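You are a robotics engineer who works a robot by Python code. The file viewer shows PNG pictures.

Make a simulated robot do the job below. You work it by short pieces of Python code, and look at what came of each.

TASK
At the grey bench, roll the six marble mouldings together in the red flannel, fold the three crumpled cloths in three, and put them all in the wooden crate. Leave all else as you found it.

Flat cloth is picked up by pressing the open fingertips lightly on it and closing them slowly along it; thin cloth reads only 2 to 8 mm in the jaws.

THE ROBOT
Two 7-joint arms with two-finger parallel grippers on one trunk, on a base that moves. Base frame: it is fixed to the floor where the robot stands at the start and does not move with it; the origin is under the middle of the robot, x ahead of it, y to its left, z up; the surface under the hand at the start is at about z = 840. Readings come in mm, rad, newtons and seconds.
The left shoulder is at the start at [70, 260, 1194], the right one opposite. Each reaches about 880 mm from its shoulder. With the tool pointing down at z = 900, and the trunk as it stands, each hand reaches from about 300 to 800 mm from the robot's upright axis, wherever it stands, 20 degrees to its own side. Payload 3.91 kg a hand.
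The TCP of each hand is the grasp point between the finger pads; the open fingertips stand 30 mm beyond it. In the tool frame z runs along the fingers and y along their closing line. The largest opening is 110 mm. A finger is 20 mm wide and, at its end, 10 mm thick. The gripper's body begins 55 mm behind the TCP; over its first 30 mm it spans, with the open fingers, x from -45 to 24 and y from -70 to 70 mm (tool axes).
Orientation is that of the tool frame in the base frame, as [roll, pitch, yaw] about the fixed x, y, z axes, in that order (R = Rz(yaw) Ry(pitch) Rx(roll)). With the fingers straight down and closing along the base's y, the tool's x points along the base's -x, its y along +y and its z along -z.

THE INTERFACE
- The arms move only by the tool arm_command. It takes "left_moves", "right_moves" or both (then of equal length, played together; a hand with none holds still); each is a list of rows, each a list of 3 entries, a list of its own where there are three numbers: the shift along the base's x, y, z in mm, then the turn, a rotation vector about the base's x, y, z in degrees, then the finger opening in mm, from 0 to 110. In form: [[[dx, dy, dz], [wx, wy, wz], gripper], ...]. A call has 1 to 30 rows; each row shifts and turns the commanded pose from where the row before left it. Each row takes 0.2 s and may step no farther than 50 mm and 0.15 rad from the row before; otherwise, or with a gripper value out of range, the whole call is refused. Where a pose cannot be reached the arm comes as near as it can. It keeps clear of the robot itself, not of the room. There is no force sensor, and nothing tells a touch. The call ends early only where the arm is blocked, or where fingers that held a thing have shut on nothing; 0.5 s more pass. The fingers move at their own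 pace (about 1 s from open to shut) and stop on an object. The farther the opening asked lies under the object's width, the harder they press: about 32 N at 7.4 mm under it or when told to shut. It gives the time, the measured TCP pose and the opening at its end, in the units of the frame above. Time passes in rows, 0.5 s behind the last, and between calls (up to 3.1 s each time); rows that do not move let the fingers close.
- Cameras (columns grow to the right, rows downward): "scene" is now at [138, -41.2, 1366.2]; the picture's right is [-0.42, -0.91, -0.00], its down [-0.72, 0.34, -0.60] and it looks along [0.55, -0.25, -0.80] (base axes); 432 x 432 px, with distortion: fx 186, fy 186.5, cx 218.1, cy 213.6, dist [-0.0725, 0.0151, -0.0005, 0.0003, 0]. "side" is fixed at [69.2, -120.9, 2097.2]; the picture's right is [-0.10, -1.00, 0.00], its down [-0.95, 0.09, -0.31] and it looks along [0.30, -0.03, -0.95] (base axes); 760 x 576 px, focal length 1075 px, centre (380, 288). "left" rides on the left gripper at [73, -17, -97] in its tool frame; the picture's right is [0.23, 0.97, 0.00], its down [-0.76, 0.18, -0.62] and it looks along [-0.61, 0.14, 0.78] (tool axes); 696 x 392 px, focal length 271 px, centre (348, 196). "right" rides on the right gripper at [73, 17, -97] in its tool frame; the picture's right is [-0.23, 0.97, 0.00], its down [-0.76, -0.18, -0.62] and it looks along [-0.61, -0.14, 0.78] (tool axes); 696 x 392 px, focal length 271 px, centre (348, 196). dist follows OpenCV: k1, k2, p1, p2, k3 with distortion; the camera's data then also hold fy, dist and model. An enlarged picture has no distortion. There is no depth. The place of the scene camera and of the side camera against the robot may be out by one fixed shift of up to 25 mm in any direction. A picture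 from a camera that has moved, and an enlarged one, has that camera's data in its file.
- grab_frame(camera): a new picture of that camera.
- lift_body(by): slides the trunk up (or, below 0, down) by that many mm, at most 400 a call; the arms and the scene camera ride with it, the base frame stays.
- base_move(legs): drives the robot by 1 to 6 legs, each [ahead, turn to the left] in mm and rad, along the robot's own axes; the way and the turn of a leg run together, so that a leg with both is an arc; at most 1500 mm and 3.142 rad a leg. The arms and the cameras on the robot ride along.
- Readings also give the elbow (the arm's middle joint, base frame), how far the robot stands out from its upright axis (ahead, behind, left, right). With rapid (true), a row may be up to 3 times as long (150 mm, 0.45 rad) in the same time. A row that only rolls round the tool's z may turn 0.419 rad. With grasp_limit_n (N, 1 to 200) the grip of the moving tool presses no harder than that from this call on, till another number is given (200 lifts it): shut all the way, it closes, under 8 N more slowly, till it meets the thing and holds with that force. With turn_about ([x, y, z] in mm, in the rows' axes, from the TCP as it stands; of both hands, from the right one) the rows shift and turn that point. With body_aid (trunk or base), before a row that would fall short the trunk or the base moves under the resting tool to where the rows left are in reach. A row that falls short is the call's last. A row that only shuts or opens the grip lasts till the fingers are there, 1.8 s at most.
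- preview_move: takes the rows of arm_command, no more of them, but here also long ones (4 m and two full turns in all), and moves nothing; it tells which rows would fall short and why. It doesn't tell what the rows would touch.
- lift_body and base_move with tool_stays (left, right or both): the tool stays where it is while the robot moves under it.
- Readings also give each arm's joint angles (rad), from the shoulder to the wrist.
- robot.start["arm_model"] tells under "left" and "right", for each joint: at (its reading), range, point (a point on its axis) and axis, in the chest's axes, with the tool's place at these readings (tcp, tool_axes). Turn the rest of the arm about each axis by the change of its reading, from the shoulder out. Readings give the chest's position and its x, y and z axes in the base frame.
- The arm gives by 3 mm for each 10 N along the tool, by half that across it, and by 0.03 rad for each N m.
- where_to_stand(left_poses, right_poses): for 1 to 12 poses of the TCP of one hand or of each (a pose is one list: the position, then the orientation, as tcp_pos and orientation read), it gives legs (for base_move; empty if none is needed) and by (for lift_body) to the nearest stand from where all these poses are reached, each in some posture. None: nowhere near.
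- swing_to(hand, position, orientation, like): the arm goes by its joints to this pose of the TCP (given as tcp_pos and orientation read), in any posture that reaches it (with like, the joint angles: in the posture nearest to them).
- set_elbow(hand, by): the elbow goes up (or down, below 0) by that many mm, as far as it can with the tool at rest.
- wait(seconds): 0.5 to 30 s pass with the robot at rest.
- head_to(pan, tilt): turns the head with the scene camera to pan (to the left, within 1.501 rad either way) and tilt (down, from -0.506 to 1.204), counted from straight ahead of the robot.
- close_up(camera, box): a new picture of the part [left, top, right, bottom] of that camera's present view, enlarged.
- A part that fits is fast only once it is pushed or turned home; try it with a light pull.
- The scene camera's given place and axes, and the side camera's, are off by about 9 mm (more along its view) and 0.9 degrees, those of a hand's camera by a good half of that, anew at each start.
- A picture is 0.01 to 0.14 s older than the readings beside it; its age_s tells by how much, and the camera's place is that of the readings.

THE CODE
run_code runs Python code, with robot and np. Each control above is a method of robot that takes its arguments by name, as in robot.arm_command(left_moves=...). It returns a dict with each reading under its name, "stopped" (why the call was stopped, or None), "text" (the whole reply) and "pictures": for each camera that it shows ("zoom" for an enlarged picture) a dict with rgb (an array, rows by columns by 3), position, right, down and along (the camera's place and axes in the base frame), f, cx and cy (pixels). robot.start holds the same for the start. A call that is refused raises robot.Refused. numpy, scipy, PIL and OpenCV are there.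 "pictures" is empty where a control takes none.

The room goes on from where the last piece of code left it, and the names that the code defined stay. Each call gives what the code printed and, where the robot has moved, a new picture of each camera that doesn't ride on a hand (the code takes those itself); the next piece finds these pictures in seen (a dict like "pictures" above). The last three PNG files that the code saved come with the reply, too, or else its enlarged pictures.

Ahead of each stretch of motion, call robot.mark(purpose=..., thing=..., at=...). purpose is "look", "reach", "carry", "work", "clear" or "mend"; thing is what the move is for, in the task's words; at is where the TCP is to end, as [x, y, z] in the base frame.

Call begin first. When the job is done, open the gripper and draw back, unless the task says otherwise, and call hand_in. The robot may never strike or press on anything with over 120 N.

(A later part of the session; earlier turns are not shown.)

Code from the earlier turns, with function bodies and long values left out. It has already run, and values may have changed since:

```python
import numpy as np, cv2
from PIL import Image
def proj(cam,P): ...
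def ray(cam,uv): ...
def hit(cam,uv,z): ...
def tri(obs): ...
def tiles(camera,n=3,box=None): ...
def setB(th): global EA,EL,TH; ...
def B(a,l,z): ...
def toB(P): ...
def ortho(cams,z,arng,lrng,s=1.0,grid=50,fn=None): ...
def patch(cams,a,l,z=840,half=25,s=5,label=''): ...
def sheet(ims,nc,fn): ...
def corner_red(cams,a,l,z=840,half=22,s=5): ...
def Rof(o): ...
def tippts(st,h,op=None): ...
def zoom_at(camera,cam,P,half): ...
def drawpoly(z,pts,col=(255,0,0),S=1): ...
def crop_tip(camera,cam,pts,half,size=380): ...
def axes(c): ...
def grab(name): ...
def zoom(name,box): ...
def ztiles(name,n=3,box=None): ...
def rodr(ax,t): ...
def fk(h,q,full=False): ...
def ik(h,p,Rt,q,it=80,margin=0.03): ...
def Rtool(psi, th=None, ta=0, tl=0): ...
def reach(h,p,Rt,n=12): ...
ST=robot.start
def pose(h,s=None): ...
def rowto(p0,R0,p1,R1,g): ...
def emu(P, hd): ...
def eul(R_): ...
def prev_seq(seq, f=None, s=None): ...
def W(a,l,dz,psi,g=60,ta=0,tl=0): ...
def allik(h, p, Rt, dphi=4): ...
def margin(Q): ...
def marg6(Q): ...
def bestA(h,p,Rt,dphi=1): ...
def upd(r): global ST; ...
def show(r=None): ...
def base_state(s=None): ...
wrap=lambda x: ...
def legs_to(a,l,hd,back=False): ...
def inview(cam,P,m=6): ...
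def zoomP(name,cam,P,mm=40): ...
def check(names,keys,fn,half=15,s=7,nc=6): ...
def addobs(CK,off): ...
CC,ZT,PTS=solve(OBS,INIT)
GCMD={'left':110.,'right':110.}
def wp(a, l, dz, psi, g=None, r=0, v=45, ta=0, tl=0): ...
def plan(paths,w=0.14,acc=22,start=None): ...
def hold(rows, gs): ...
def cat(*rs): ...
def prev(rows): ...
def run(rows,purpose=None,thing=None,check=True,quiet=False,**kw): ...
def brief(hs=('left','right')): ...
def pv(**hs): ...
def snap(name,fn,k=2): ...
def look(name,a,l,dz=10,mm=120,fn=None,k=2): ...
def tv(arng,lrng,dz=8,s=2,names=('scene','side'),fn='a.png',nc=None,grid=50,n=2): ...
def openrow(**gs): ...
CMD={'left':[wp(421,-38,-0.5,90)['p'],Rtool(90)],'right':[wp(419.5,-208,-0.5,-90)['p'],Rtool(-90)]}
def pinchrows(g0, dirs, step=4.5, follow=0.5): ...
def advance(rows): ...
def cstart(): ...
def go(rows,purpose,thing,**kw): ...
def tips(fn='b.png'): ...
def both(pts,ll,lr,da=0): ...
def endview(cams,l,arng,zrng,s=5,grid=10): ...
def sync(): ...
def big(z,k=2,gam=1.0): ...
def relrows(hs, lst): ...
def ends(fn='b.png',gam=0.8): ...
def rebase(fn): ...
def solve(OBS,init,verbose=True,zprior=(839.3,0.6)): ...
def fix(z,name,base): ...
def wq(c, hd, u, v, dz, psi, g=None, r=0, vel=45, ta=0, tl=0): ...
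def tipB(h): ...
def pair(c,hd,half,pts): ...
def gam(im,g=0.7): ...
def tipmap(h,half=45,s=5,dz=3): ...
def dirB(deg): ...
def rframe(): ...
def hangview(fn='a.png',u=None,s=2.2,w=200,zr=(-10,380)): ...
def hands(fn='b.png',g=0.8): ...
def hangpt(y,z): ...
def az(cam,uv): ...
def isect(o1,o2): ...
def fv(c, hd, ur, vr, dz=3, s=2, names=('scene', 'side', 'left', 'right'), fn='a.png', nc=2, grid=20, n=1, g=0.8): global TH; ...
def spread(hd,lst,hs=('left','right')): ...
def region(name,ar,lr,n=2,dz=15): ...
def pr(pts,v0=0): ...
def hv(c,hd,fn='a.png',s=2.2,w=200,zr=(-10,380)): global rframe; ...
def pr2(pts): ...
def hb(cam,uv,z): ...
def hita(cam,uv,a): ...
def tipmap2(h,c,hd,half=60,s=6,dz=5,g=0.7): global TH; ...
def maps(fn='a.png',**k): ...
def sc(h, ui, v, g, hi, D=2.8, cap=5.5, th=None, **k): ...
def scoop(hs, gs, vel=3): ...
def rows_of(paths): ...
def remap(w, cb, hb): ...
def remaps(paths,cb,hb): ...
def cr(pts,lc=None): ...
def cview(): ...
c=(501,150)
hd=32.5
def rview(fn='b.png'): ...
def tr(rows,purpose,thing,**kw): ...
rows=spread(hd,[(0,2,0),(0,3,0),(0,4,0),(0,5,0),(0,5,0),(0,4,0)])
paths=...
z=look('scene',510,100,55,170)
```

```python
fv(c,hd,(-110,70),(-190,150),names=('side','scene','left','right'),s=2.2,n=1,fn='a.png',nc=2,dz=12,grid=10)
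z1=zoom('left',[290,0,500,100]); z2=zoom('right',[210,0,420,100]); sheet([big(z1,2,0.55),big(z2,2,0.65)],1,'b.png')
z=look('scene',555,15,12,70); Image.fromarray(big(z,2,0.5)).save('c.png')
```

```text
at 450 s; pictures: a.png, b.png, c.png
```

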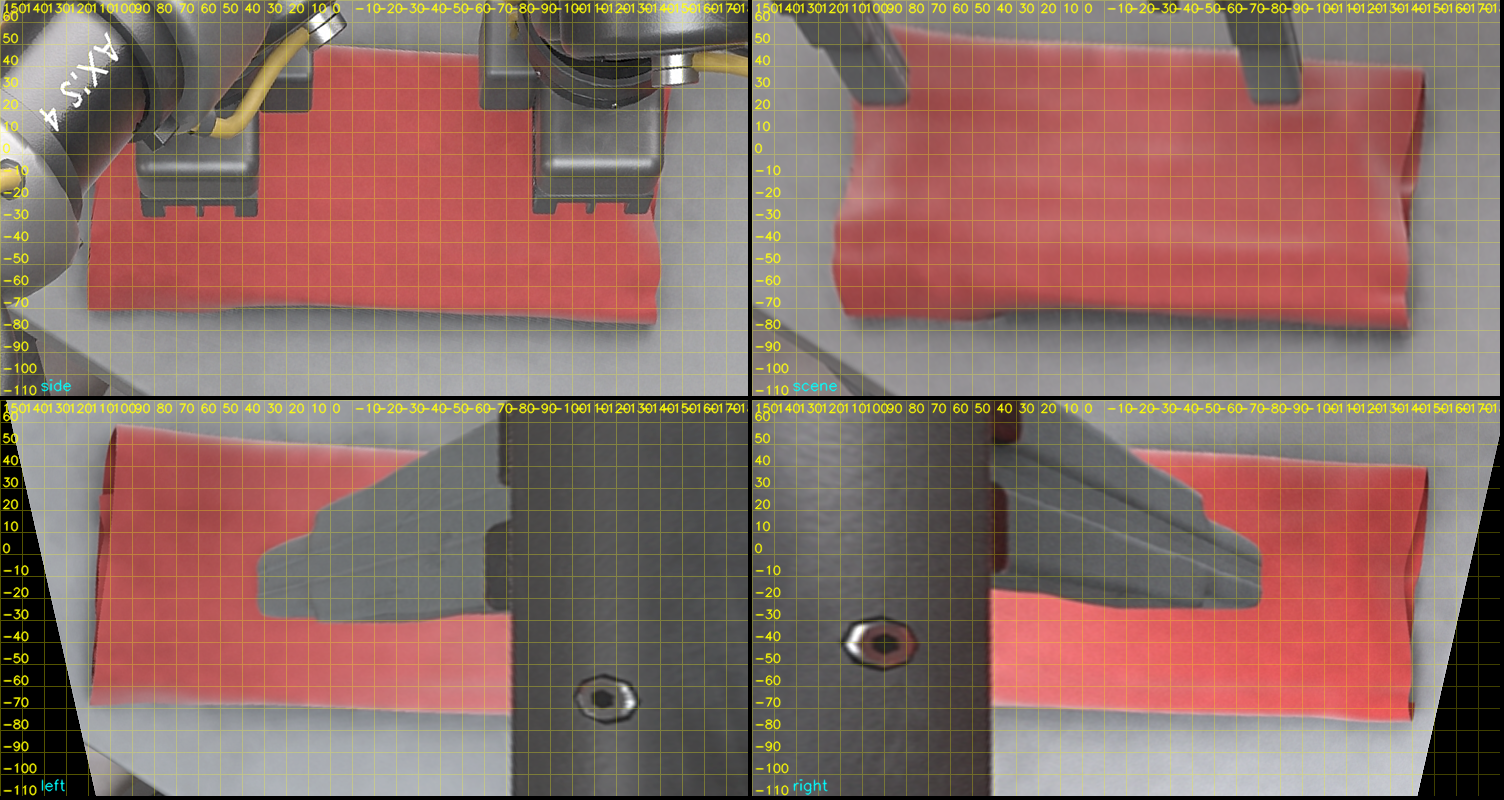

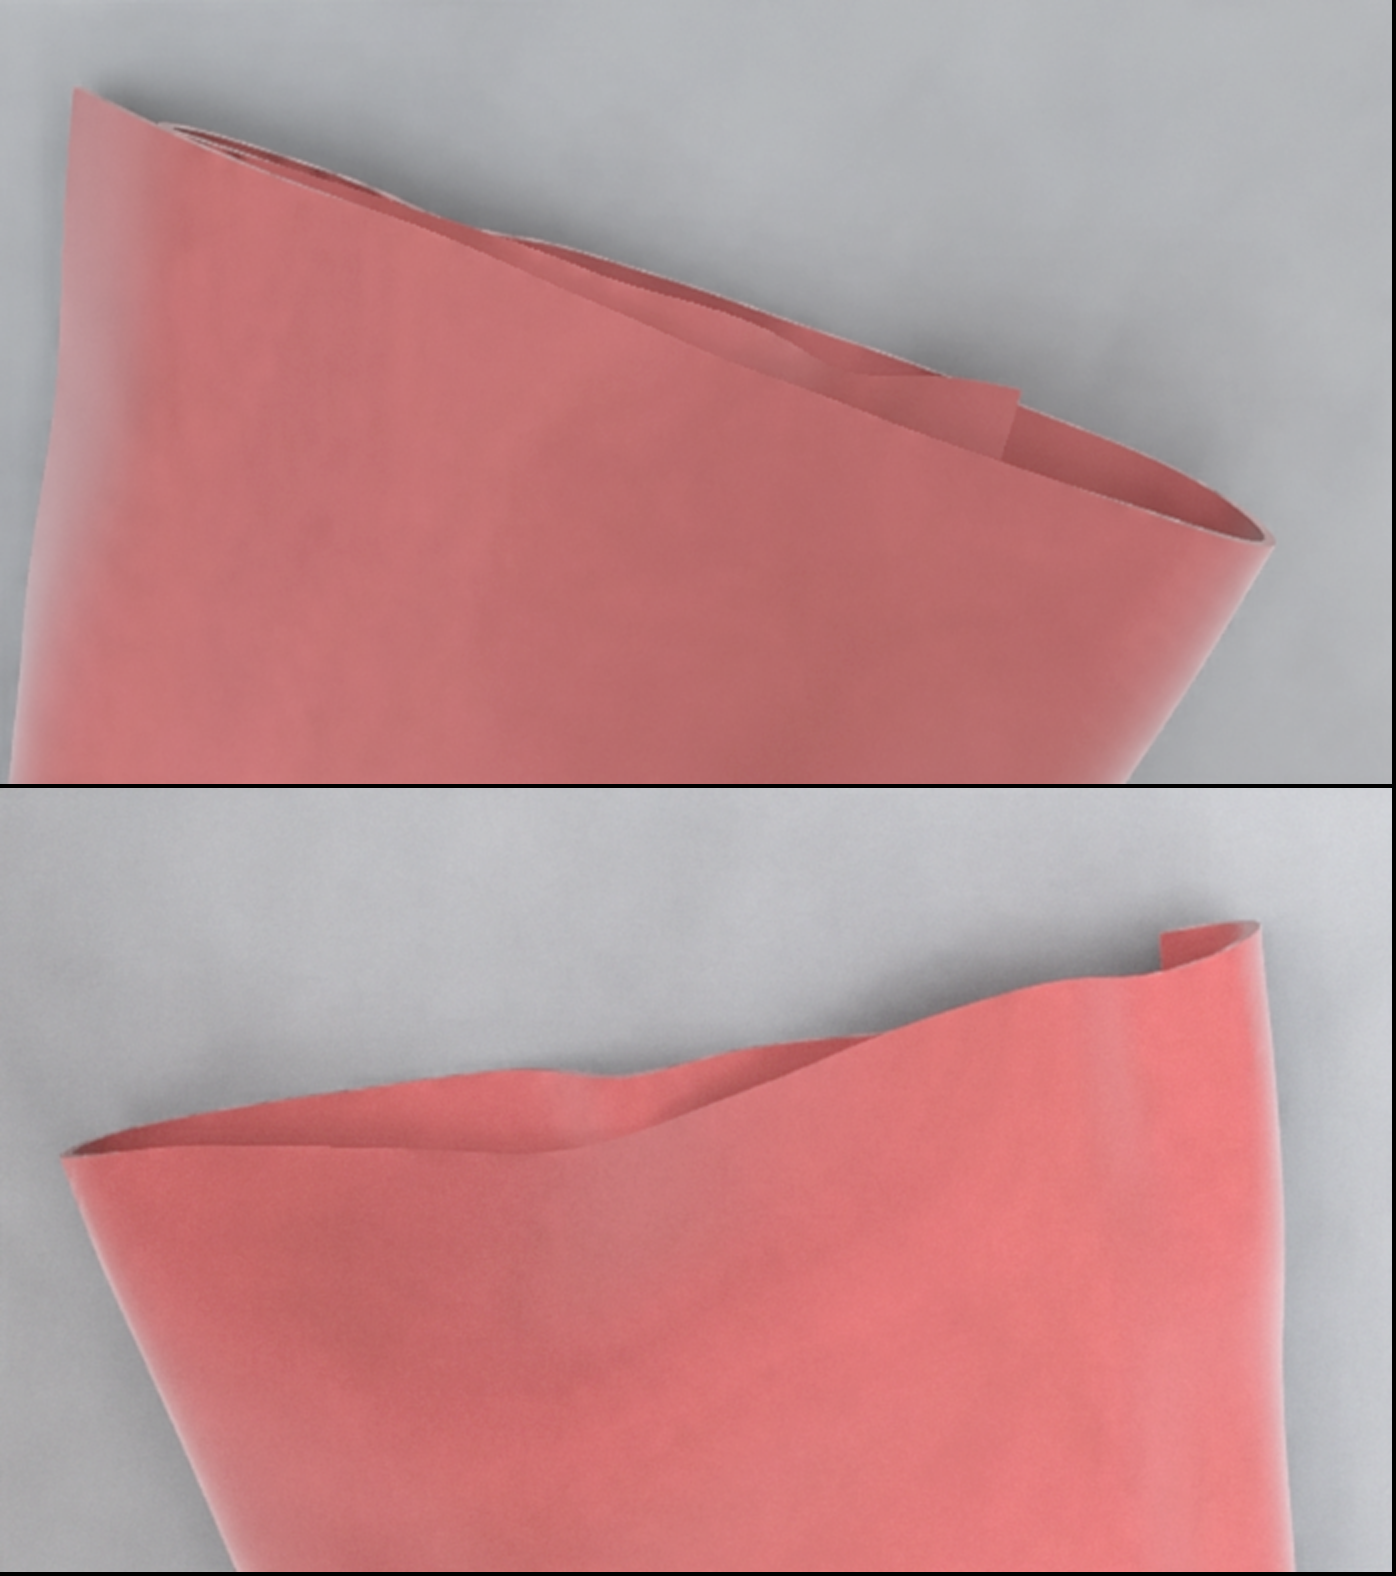

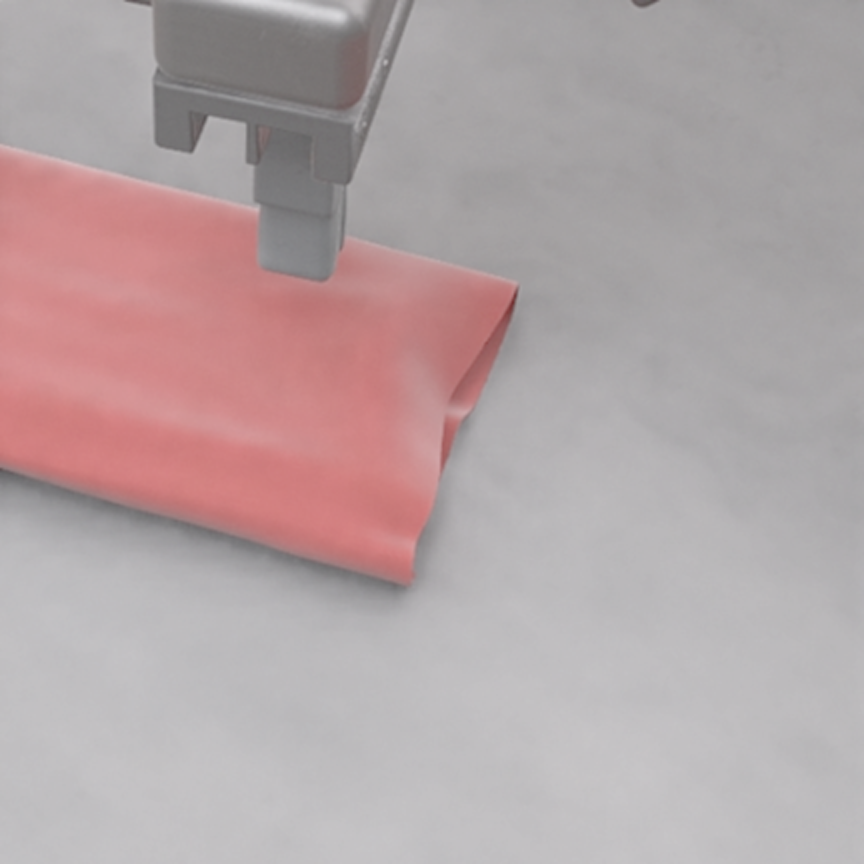

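```python
c=tuple(np.array([501,150])+(-22)*np.array([-np.sin(np.radians(32.5)),np.cos(np.radians(32.5))])); hd=30.0
print(c)
fv(c,hd,(-100,80),(-150,150),names=('left','right','side','scene'),s=2.4,n=1,fn='a.png',nc=2,dz=10,grid=10)
```

```text
(np.float64(512.8205913836301), np.float64(131.44538819211652))
at 450 s; pictures: a.png
```

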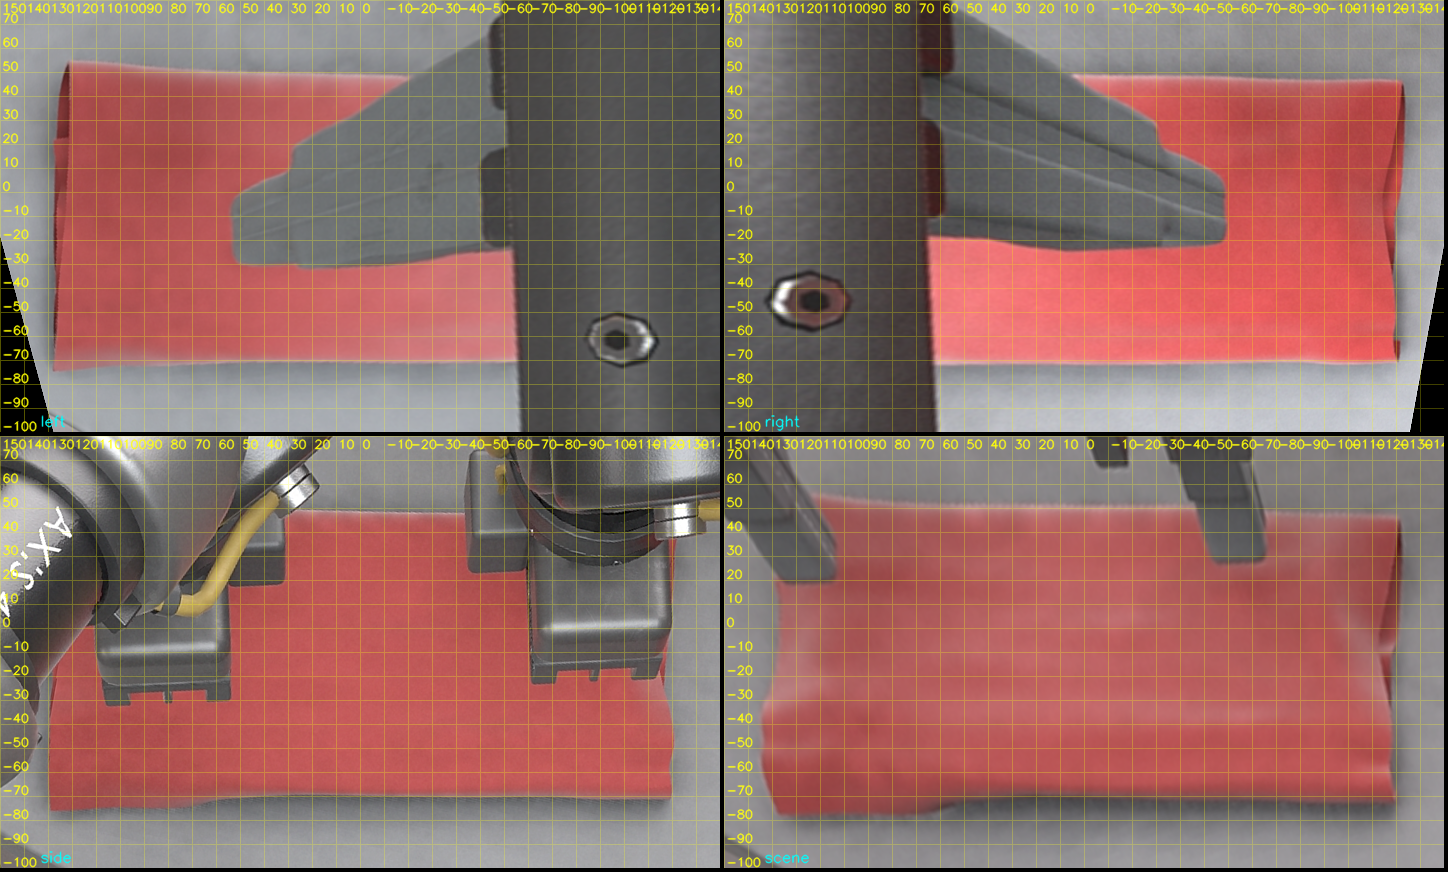

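```python
GCMD['left']=GCMD['right']=0.
def nf(h,un,v,z,th,g=110,**k):
    t=np.radians(th); return wq(c,hd,un+54*np.cos(t),v,z+64*np.sin(t),90 if h=='left' else -90,g=g,ta=th,**k)
VL,VR=76,-80
paths={'left':[nf('left',-84,VL,40,15,vel=14,r=10),nf('left',-84,VL,3.2,15,vel=10,r=2),nf('left',-53,VL,3.2,15,vel=7)],
       'right':[nf('right',-81,VR,40,15,vel=14,r=10),nf('right',-81,VR,3.2,15,vel=10,r=2),nf('right',-56,VR,3.2,15,vel=7)]}
rows=plan(paths,start=cstart()); print([r[2] for r in rows['left']])
tr(rows,'mend','roll of marble mouldings')
fv(c,hd,(-100,80),(-150,150),names=('left','right'),s=2.4,n=1,fn='a.png',nc=2,dz=10,grid=10)
z1=zoom('left',[130,0,600,260]); z2=zoom('right',[100,0,570,260]); sheet([gam(z1['rgb'],0.6),gam(z2['rgb'],0.7)],2,'b.png')
```

```text
[17.5, 38.3, 59.1, 79.9, 100.6, 110.0, 110.0, 110.0, 110.0, 110.0, 110.0, 110.0, 110.0, 110.0]
rows 14
  left tips [474.  197.6  19.1] psi 120.1 lean [12.9  7.5] open 110.2 q [1.75, 0.28, -2.11, 1.51, -0.93, -0.01, 0.94] chest z 1192.6 t 454.4
  right tips [549.9  61.2  19. ] psi -59.8 lean [12.5  7.4] open 109.8 q [1.75, -0.12, -2.08, 1.4, -1.14, 0.01, 1.83] chest z 1192.6 t 454.4
   meas-cmd {'left': [-0.0, 0.7, -0.7], 'right': [0.6, 1.0, -0.8]}
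at 455 s; pictures: scene, side, a.png, b.png
```

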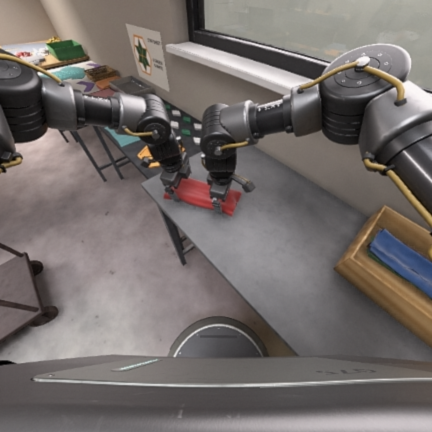

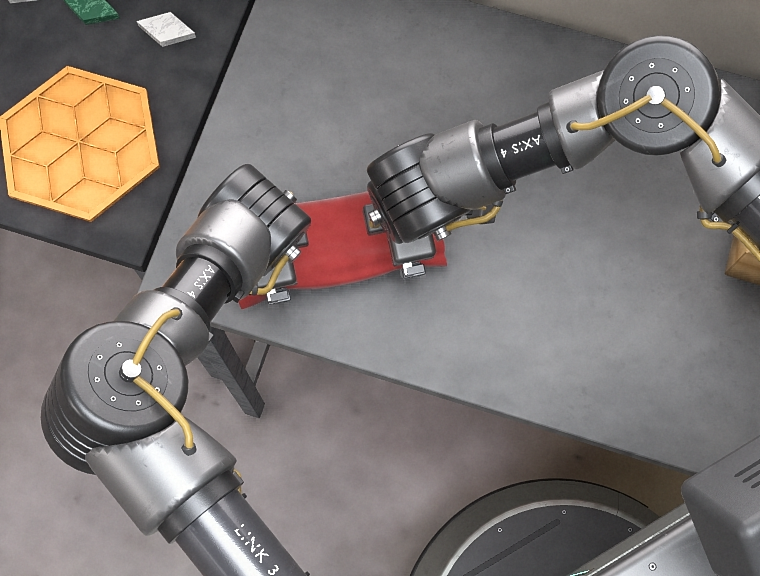

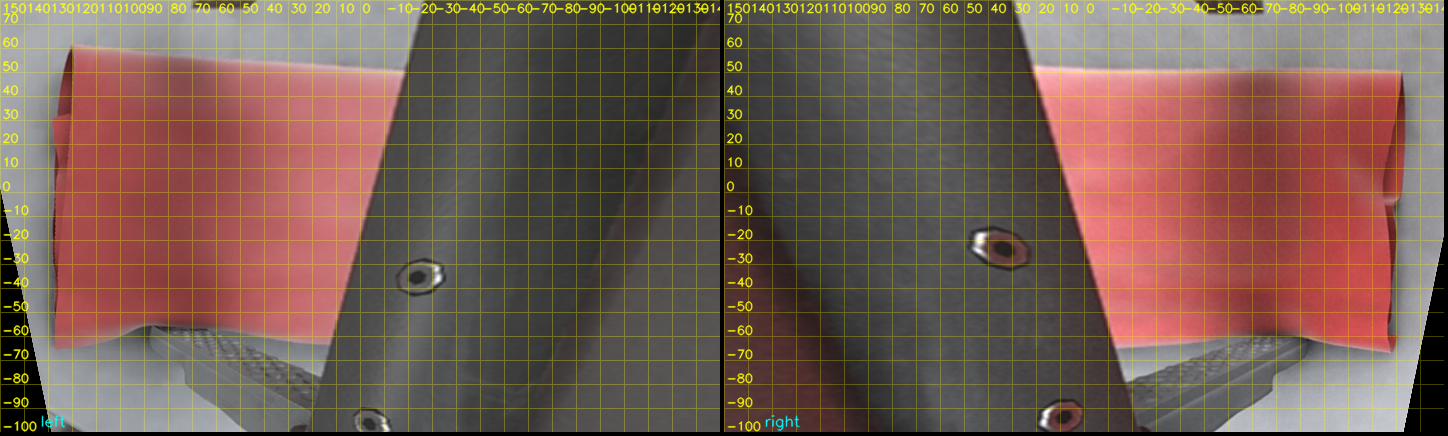

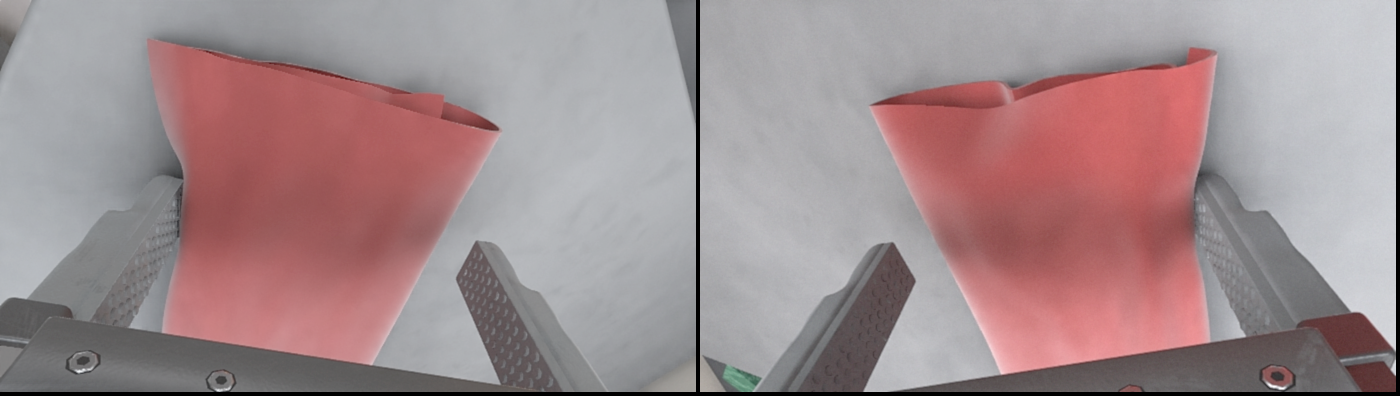

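```python
def nf(h,un,v,z,th,g=110,**k):
    t=np.radians(th); return wq(c,hd,un+55*np.cos(t),v,z+65*np.sin(t),90 if h=='left' else -90,g=g,ta=th,**k)
paths={'left':[nf('left',-51,VL,3.6,8,vel=6,r=1),nf('left',-51,VL,3.2,0,vel=5)],'right':[nf('right',-55,VR,3.6,8,vel=6,r=1),nf('right',-55,VR,3.2,0,vel=5)]}
rows=plan(paths,start=cstart(),w=0.07)
tr(rows,'mend','roll of marble mouldings')
z1=zoom('left',[130,0,600,260]); z2=zoom('right',[100,0,570,260]); sheet([gam(z1['rgb'],0.6),gam(z2['rgb'],0.7)],2,'b.png')
```

```text
rows 5
  left tips [478.9 200.    3.1] psi 119.9 lean [-0.   0.1] open 110.2 q [1.7, 0.09, -2.19, 1.1, -1.07, 0.38, 0.76] chest z 1193.4 t 456.0
  right tips [553.4  63.4   2.7] psi -59.9 lean [-0.2 -0. ] open 109.8 q [1.69, -0.12, -2.11, 1.13, -1.11, 0.34, 1.61] chest z 1193.4 t 456.0
   meas-cmd {'left': [0.6, 0.7, -0.1], 'right': [0.7, 1.2, -0.5]}
at 456 s; pictures: scene, side, b.png
```

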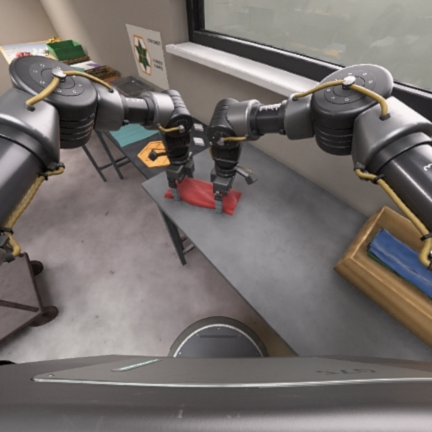

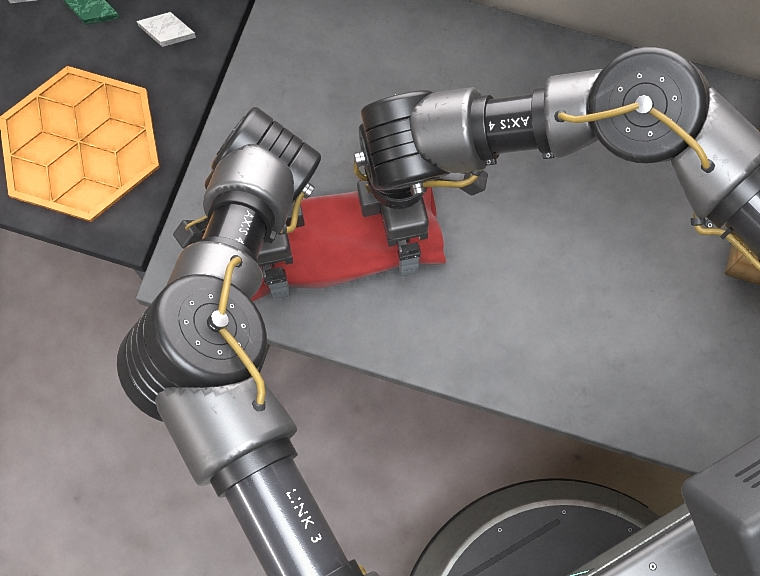

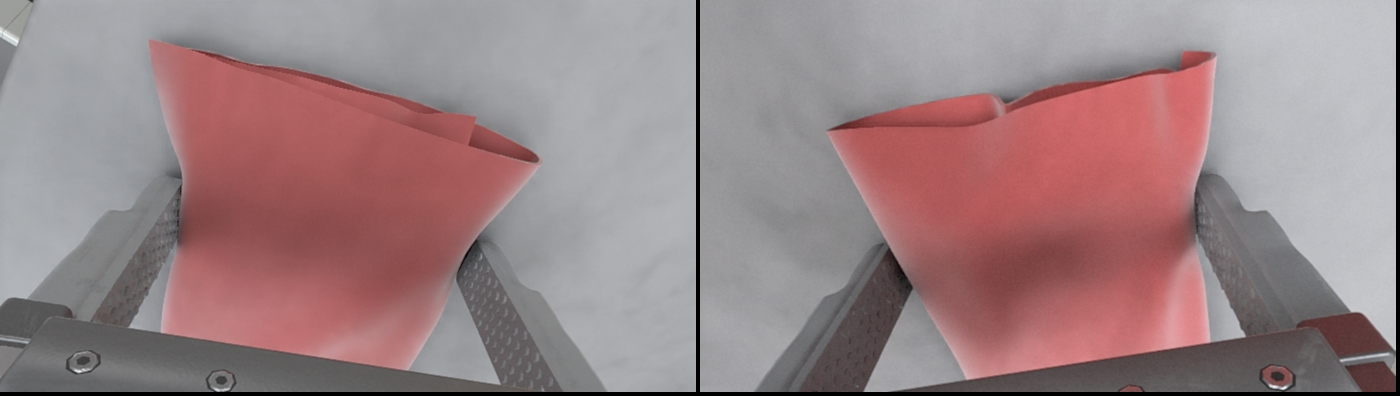

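```python
def closeto(gs,hs=('left','right'),purpose='mend'):
    gs=list(gs)
    for k in range(4):
        rows={h:[[[0.,0.,0.],[0.,0.,0.],float(g)] for g in gs] for h in hs}
        keep={h:[CMD[h][0].copy(),CMD[h][1].copy()] for h in CMD}
        if tr(rows,purpose,'roll of marble mouldings',check=False): return
        op=max(ST[h+'_opening'] for h in hs); gs=[g for g in gs if g<op-3]
        if not gs: return
closeto([103,96,89,82,75,68])
rview()
z=look('scene',515,130,15,170); Image.fromarray(big(z,2,0.55)).save('c.png')
```

```text
left B [479.2 200.8 870.9] psi 119.7 lean [-0.   0.2] open 72.8 q [1.702, 0.087, -2.192, 1.101, -1.068, 0.377, 0.756]
right B [554.   63.5 870.8] psi -60.1 lean [-0.2  0.2] open 75.5 q [1.688, -0.119, -2.103, 1.134, -1.108, 0.33, 1.614]
t 458.8 stopped stopped in row 5 (left hand): the held thing left the tool; the commanded pose is now the measured one base [-1.4, -390.2, 0.427] chest [-1.5, -393.3, 1193.4]
stopped: stopped in row 5 (left hand): the held thing left the tool; the commanded pose is now the measured one
rows 1
  left tips [479.3 201.2   2.5] psi 119.7 lean [-0.   0.2] open 67.0 q [1.7, 0.09, -2.19, 1.1, -1.07, 0.38, 0.75] chest z 1193.4 t 460.3
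  right tips [553.8  63.7   3.1] psi -60.2 lean [-0.2  0.1] open 68.0 q [1.69, -0.12, -2.1, 1.13, -1.11, 0.33, 1.62] chest z 1193.4 t 460.3
   meas-cmd {'left': [0.1, 0.3, -0.2], 'right': [-0.1, 0.2, 0.5]}
at 460 s; pictures: scene, side, b.png, c.png
```

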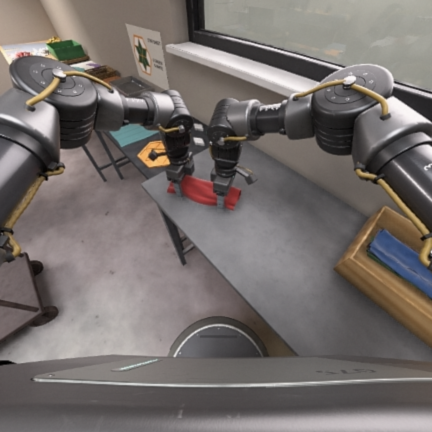

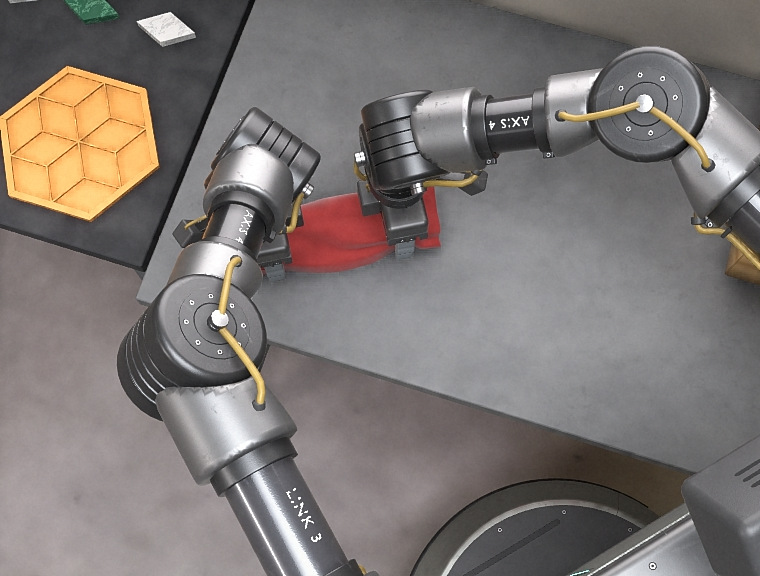

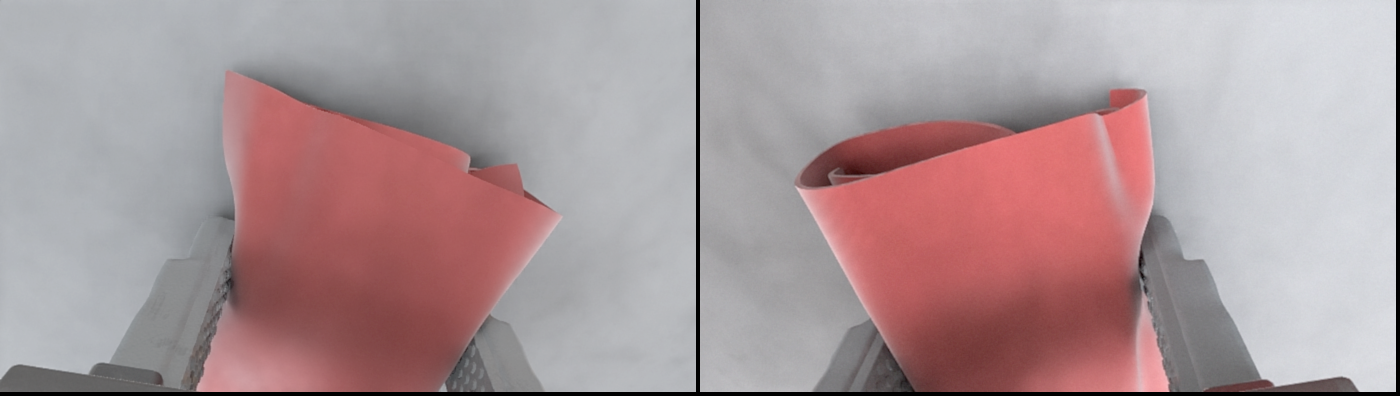

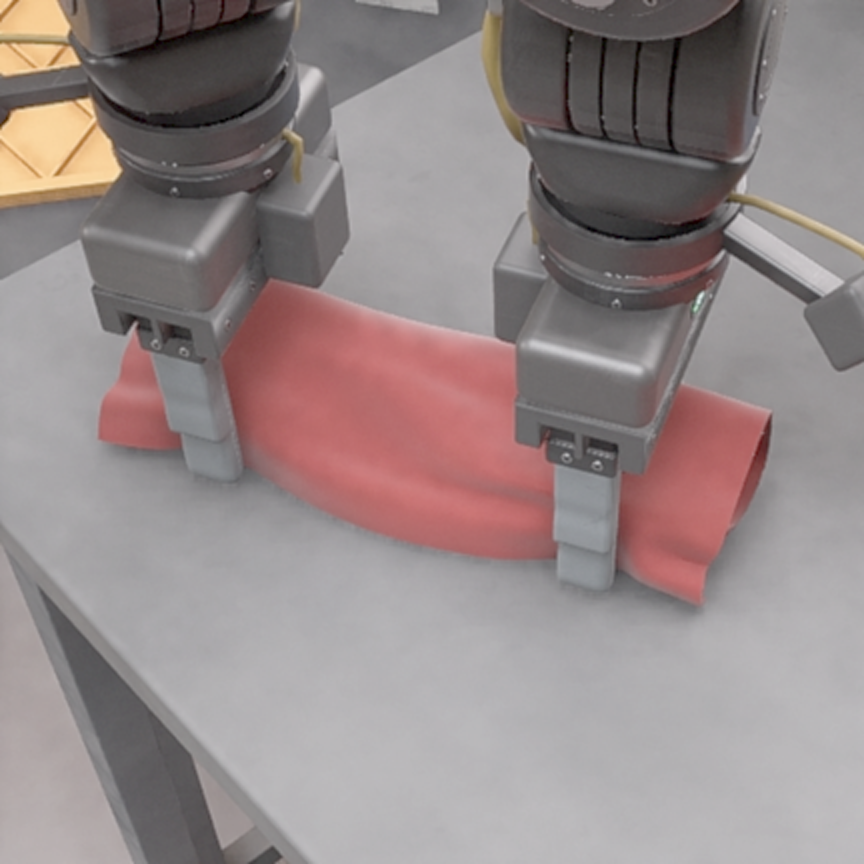

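```python
brief()
rview()
```

```text
  left tips [479.3 201.2   2.5] psi 119.7 lean [-0.   0.2] open 67.0 q [1.7, 0.09, -2.19, 1.1, -1.07, 0.38, 0.75] chest z 1193.4 t 460.3
  right tips [553.8  63.7   3.1] psi -60.2 lean [-0.2  0.1] open 68.0 q [1.69, -0.12, -2.1, 1.13, -1.11, 0.33, 1.62] chest z 1193.4 t 460.3
at 460 s; pictures: b.png
```

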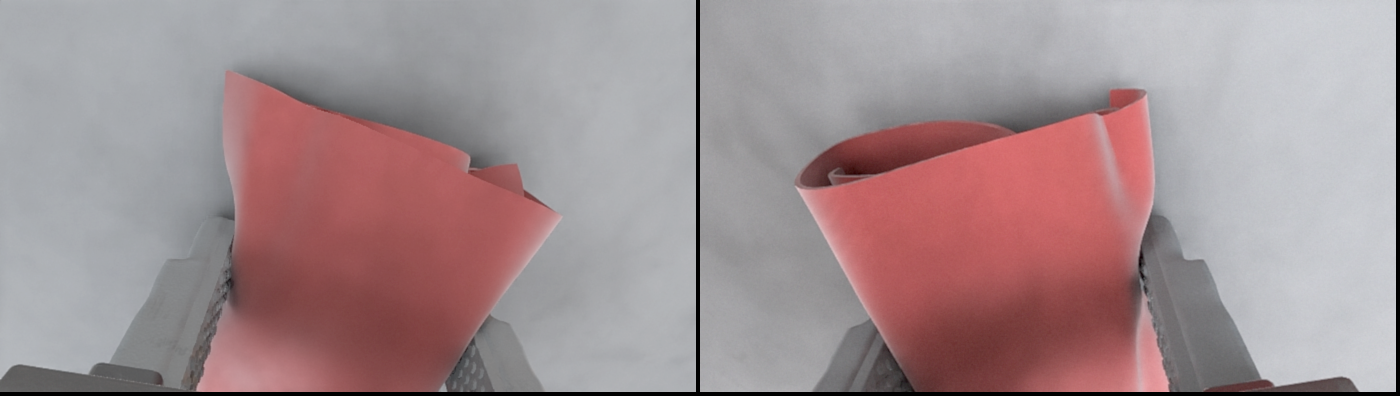

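```python
z=look('scene',513,131,25,260); big(z,2,0.7)
```

```text
at 460 s; pictures: 1382_zoom.png
```

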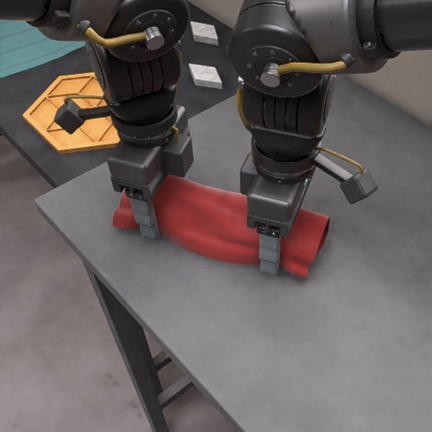

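```python
closeto([62,57,52,47,42,36,30],purpose='mend')
print(ST['left_opening'],ST['right_opening'])
rview()
z=look('scene',513,131,25,200); Image.fromarray(big(z,2,0.7)).save('a.png')
```

```text
left B [479.5 201.  871. ] psi 119.6 lean [-0.1 -0. ] open 41.8 q [1.702, 0.084, -2.192, 1.093, -1.07, 0.386, 0.747]
right B [554.3  63.5 871.1] psi -60.2 lean [0.  0.1] open 42.5 q [1.689, -0.119, -2.101, 1.136, -1.112, 0.325, 1.618]
t 462.6 stopped stopped in row 5 (left hand): the held thing left the tool; the commanded pose is now the measured one base [-1.4, -390.2, 0.427] chest [-1.5, -393.3, 1193.4]
stopped: stopped in row 5 (left hand): the held thing left the tool; the commanded pose is now the measured one
rows 2
  left tips [479.5 200.6   3.3] psi 119.3 lean [-0.3 -0.3] open 37.4 q [1.7, 0.08, -2.2, 1.09, -1.07, 0.4, 0.74] chest z 1193.4 t 463.5
  right tips [555.2  63.8   3.9] psi -60.4 lean [0.1 0.2] open 37.7 q [1.69, -0.12, -2.1, 1.13, -1.11, 0.33, 1.62] chest z 1193.4 t 463.5
   meas-cmd {'left': [0.1, -0.3, 0.5], 'right': [0.8, 0.1, 1.0]}
37.4 37.7
at 464 s; pictures: scene, side, b.png, a.png
```

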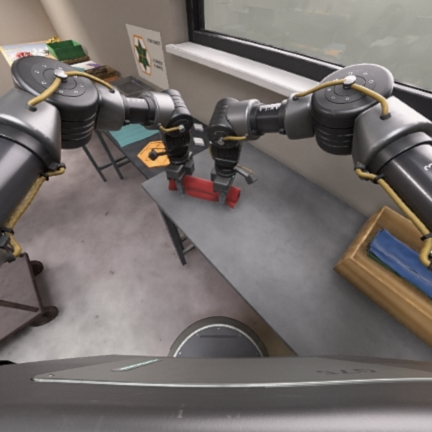

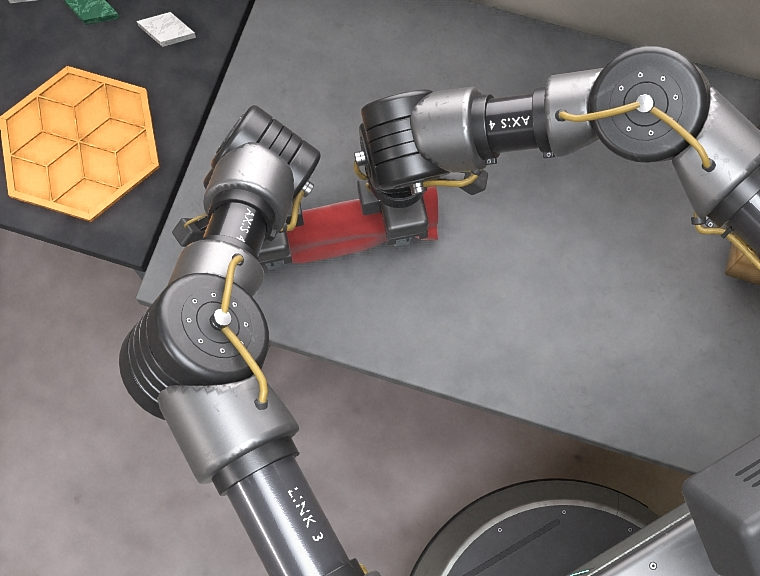

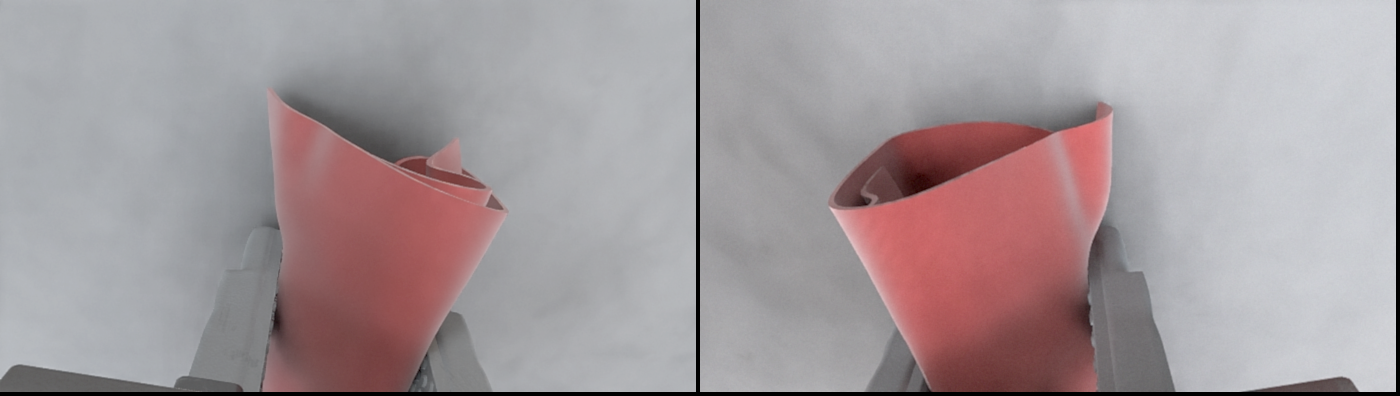

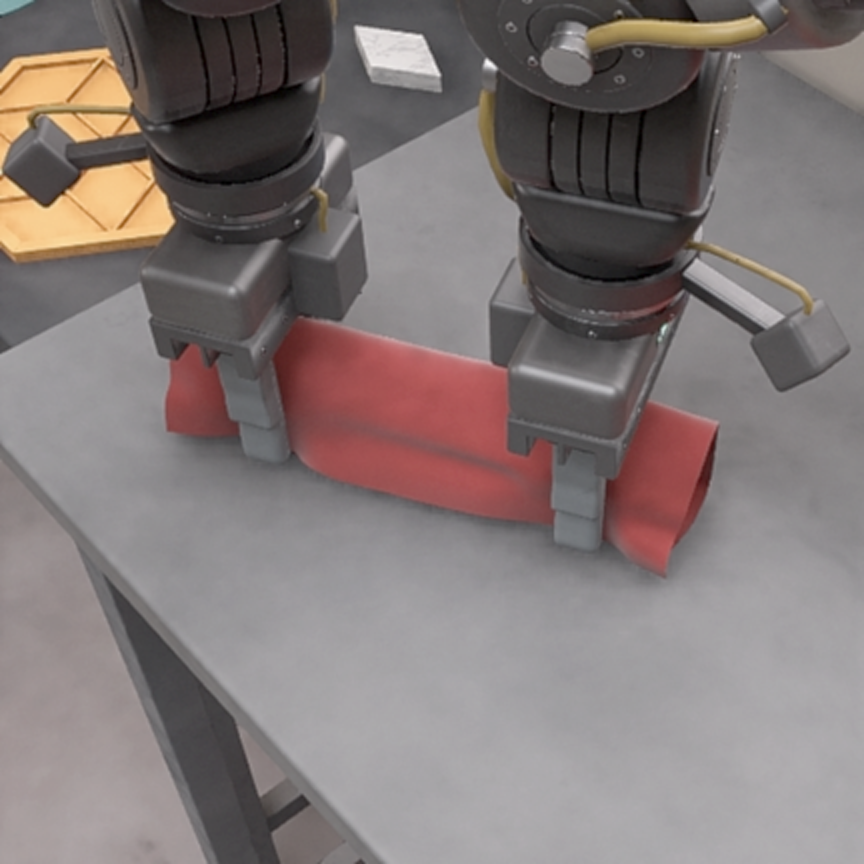

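```python
def vert(c,hd,u,vr,zr,name='scene',s=3,fn=None):
    z=look(name,c[0],c[1],30,220)
    t=np.radians(hd)
    V,Z=np.meshgrid(np.arange(vr[1],vr[0],-1/s),np.arange(zr[1],zr[0],-1/s))
    A=c[0]+u*np.cos(t)-V*np.sin(t); L=c[1]+u*np.sin(t)+V*np.cos(t)
    P=B(0,0,0)[None,None,:]+A[...,None]*(B(1,0,0)-B(0,0,0))+L[...,None]*(B(0,1,0)-B(0,0,0))+(Z+ZT)[...,None]*np.array([0,0,1.])
    uv=proj(z,P.reshape(-1,3)).reshape(V.shape+(2,)).astype(np.float32)
    o=cv2.remap(gam(z['rgb'],0.7),uv[...,0],uv[...,1],cv2.INTER_CUBIC)
    for zz in range(0,zr[1],10):
        y=int((zr[1]-zz)*s); cv2.line(o,(0,y),(18,y),(255,255,0),1); cv2.putText(o,str(zz),(20,y+4),0,0.35,(255,255,0),1,cv2.LINE_AA)
        for x in range(60,o.shape[1],60): cv2.line(o,(x,y),(x+4,y),(255,255,0),1)
    return o
o1=vert(c,hd,-16,(-150,150),(-20,110)); o2=vert(c,hd,10,(-150,150),(-20,110))
sheet([o1,o2],1,'a.png')
hands()
```

```text
at 464 s; pictures: a.png, b.png
```

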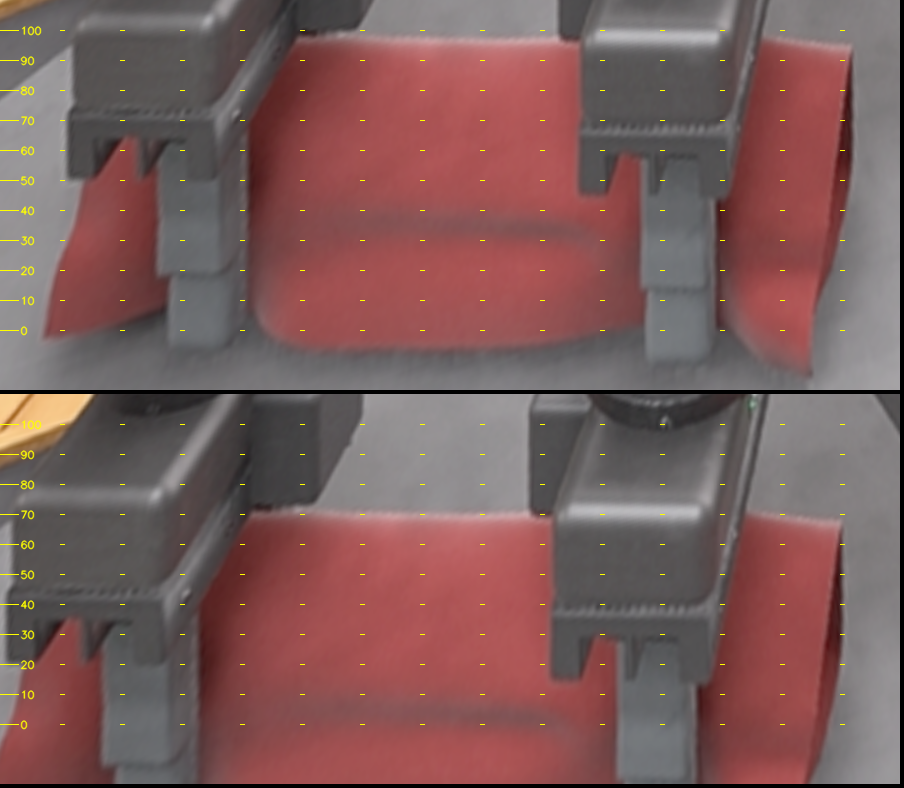

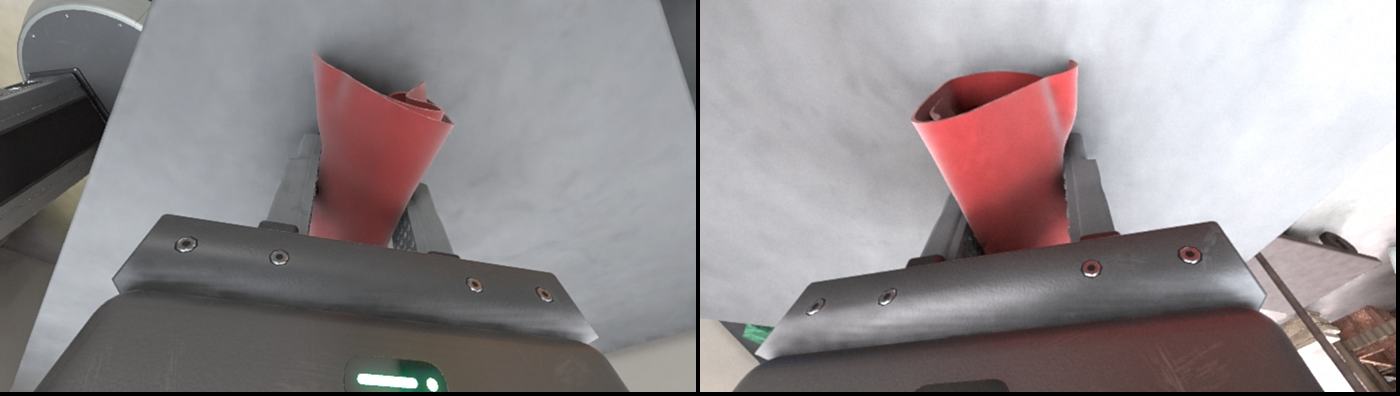

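```python
def endsec(name,v,ur=(-60,60),zr=(-10,100),s=5,cc=None,hh=None):
    cc=c if cc is None else cc; hh=hd if hh is None else hh
    z=zoom(name,[240,0,520,220]) if name=='left' else zoom(name,[180,0,460,220])
    t=np.radians(hh)
    U,Z=np.meshgrid(np.arange(ur[0],ur[1],1/s),np.arange(zr[1],zr[0],-1/s))
    A=cc[0]+U*np.cos(t)-v*np.sin(t); L=cc[1]+U*np.sin(t)+v*np.cos(t)
    P=B(0,0,0)[None,None,:]+A[...,None]*(B(1,0,0)-B(0,0,0))+L[...,None]*(B(0,1,0)-B(0,0,0))+(Z+ZT)[...,None]*np.array([0,0,1.])
    uv=proj(z,P.reshape(-1,3)).reshape(U.shape+(2,)).astype(np.float32)
    o=cv2.remap(gam(z['rgb'],0.7),uv[...,0],uv[...,1],cv2.INTER_CUBIC)
    for zz in range(0,zr[1],10):
        y=int((zr[1]-zz)*s); cv2.putText(o,str(zz),(2,y+4),0,0.35,(255,255,0),1,cv2.LINE_AA)
        for uu in range(ur[0]+10,ur[1],10): cv2.circle(o,(int((uu-ur[0])*s),y),1,(255,255,0),-1)
    for uu in range(ur[0]+20,ur[1],20): cv2.putText(o,str(uu),(int((uu-ur[0])*s)-8,12),0,0.35,(255,255,0),1,cv2.LINE_AA)
    return o
# end positions by triangulating the apex corners
def ray(cam,px):
    d=cam['along']+cam['right']*(px[0]-cam['cx'])/cam['f']+cam['down']*(px[1]-cam['cy'])/cam.get('fy',cam['f']); return cam['position'],d/np.linalg.norm(d)
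def tri2(rs):
    A=np.zeros((3,3)); b=np.zeros(3)
    for p,d in rs: M=np.eye(3)-np.outer(d,d); A+=M; b+=M@p
    return np.linalg.solve(A,b)
def toUV(P):
    q=toB(P); t=np.radians(hd); da,dl=q[0]-c[0],q[1]-c[1]; return np.round([da*np.cos(t)+dl*np.sin(t),-da*np.sin(t)+dl*np.cos(t),q[2]-ZT],1)
zs=look('scene',513,131,25,200); R_=grab('right'); L_=grab('left')
print('right apex',toUV(tri2([ray(zs,(719/2,424/2)),ray(R_,(214,121))])))
print('right tail corner',toUV(tri2([ray(zs,(667/2,577/2)),ray(R_,(375,61))])))
print('left tail corner',toUV(tri2([ray(zs,(166/2,431/2)),ray(L_,(316,53))])))
sheet([endsec('left',130),endsec('right',-130)],2,'a.png')
```

```text
right apex [  24.9 -129.    50.3]
right tail corner [ -31.4 -124.1    5.5]
left tail corner [-24.6 126.7   9.5]
at 464 s; pictures: a.png
```

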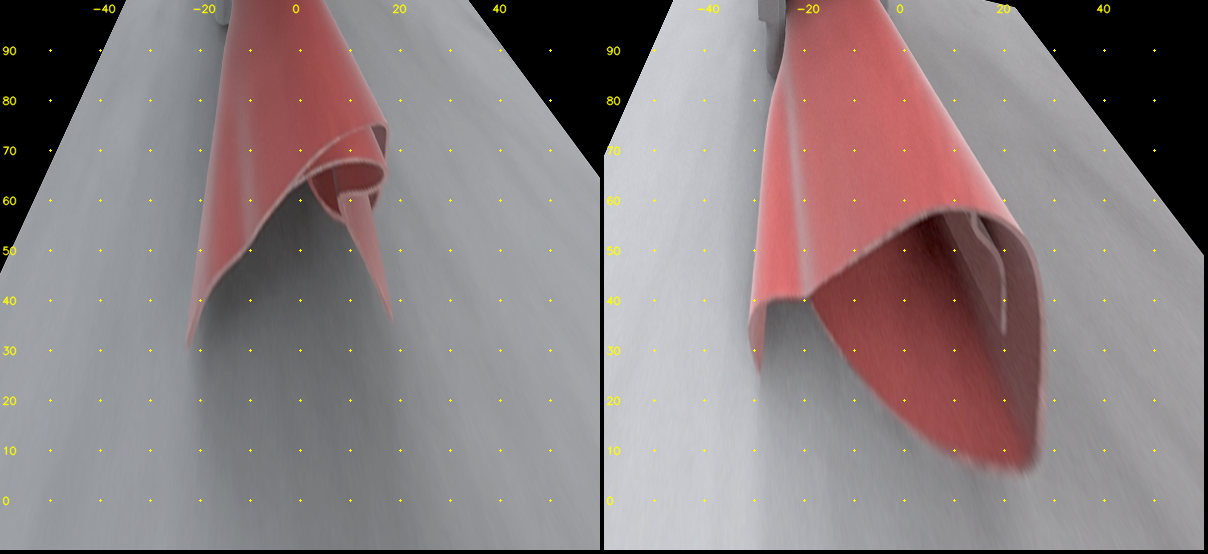

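```python
o0=vert(c,hd,-16,(-150,150),(-20,110)); e0=[endsec('left',130),endsec('right',-130)]
ok=tr(spread(hd,[(0,0.5,0)]+[(0,1.0,0)]*10),'carry','roll of marble mouldings',check=False)
print(ok,ST['left_opening'],ST['right_opening'])
o1=vert(c,hd,-16,(-150,150),(-20,110))
sheet([o0,o1],1,'a.png'); rview()
```

```text
rows 11
  left tips [479.  200.9  13.7] psi 119.1 lean [-0.  -0.1] open 31.3 q [1.72, 0.09, -2.18, 1.11, -1.08, 0.39, 0.74] chest z 1193.5 t 466.7
  right tips [554.4  63.8  13.5] psi -60.4 lean [0.2 0.3] open 30.9 q [1.71, -0.12, -2.09, 1.15, -1.13, 0.33, 1.62] chest z 1193.5 t 466.7
   meas-cmd {'left': [-0.5, -0.0, 0.4], 'right': [-0.0, 0.1, 0.1]}
True 31.3 30.9
at 467 s; pictures: scene, side, a.png, b.png
```

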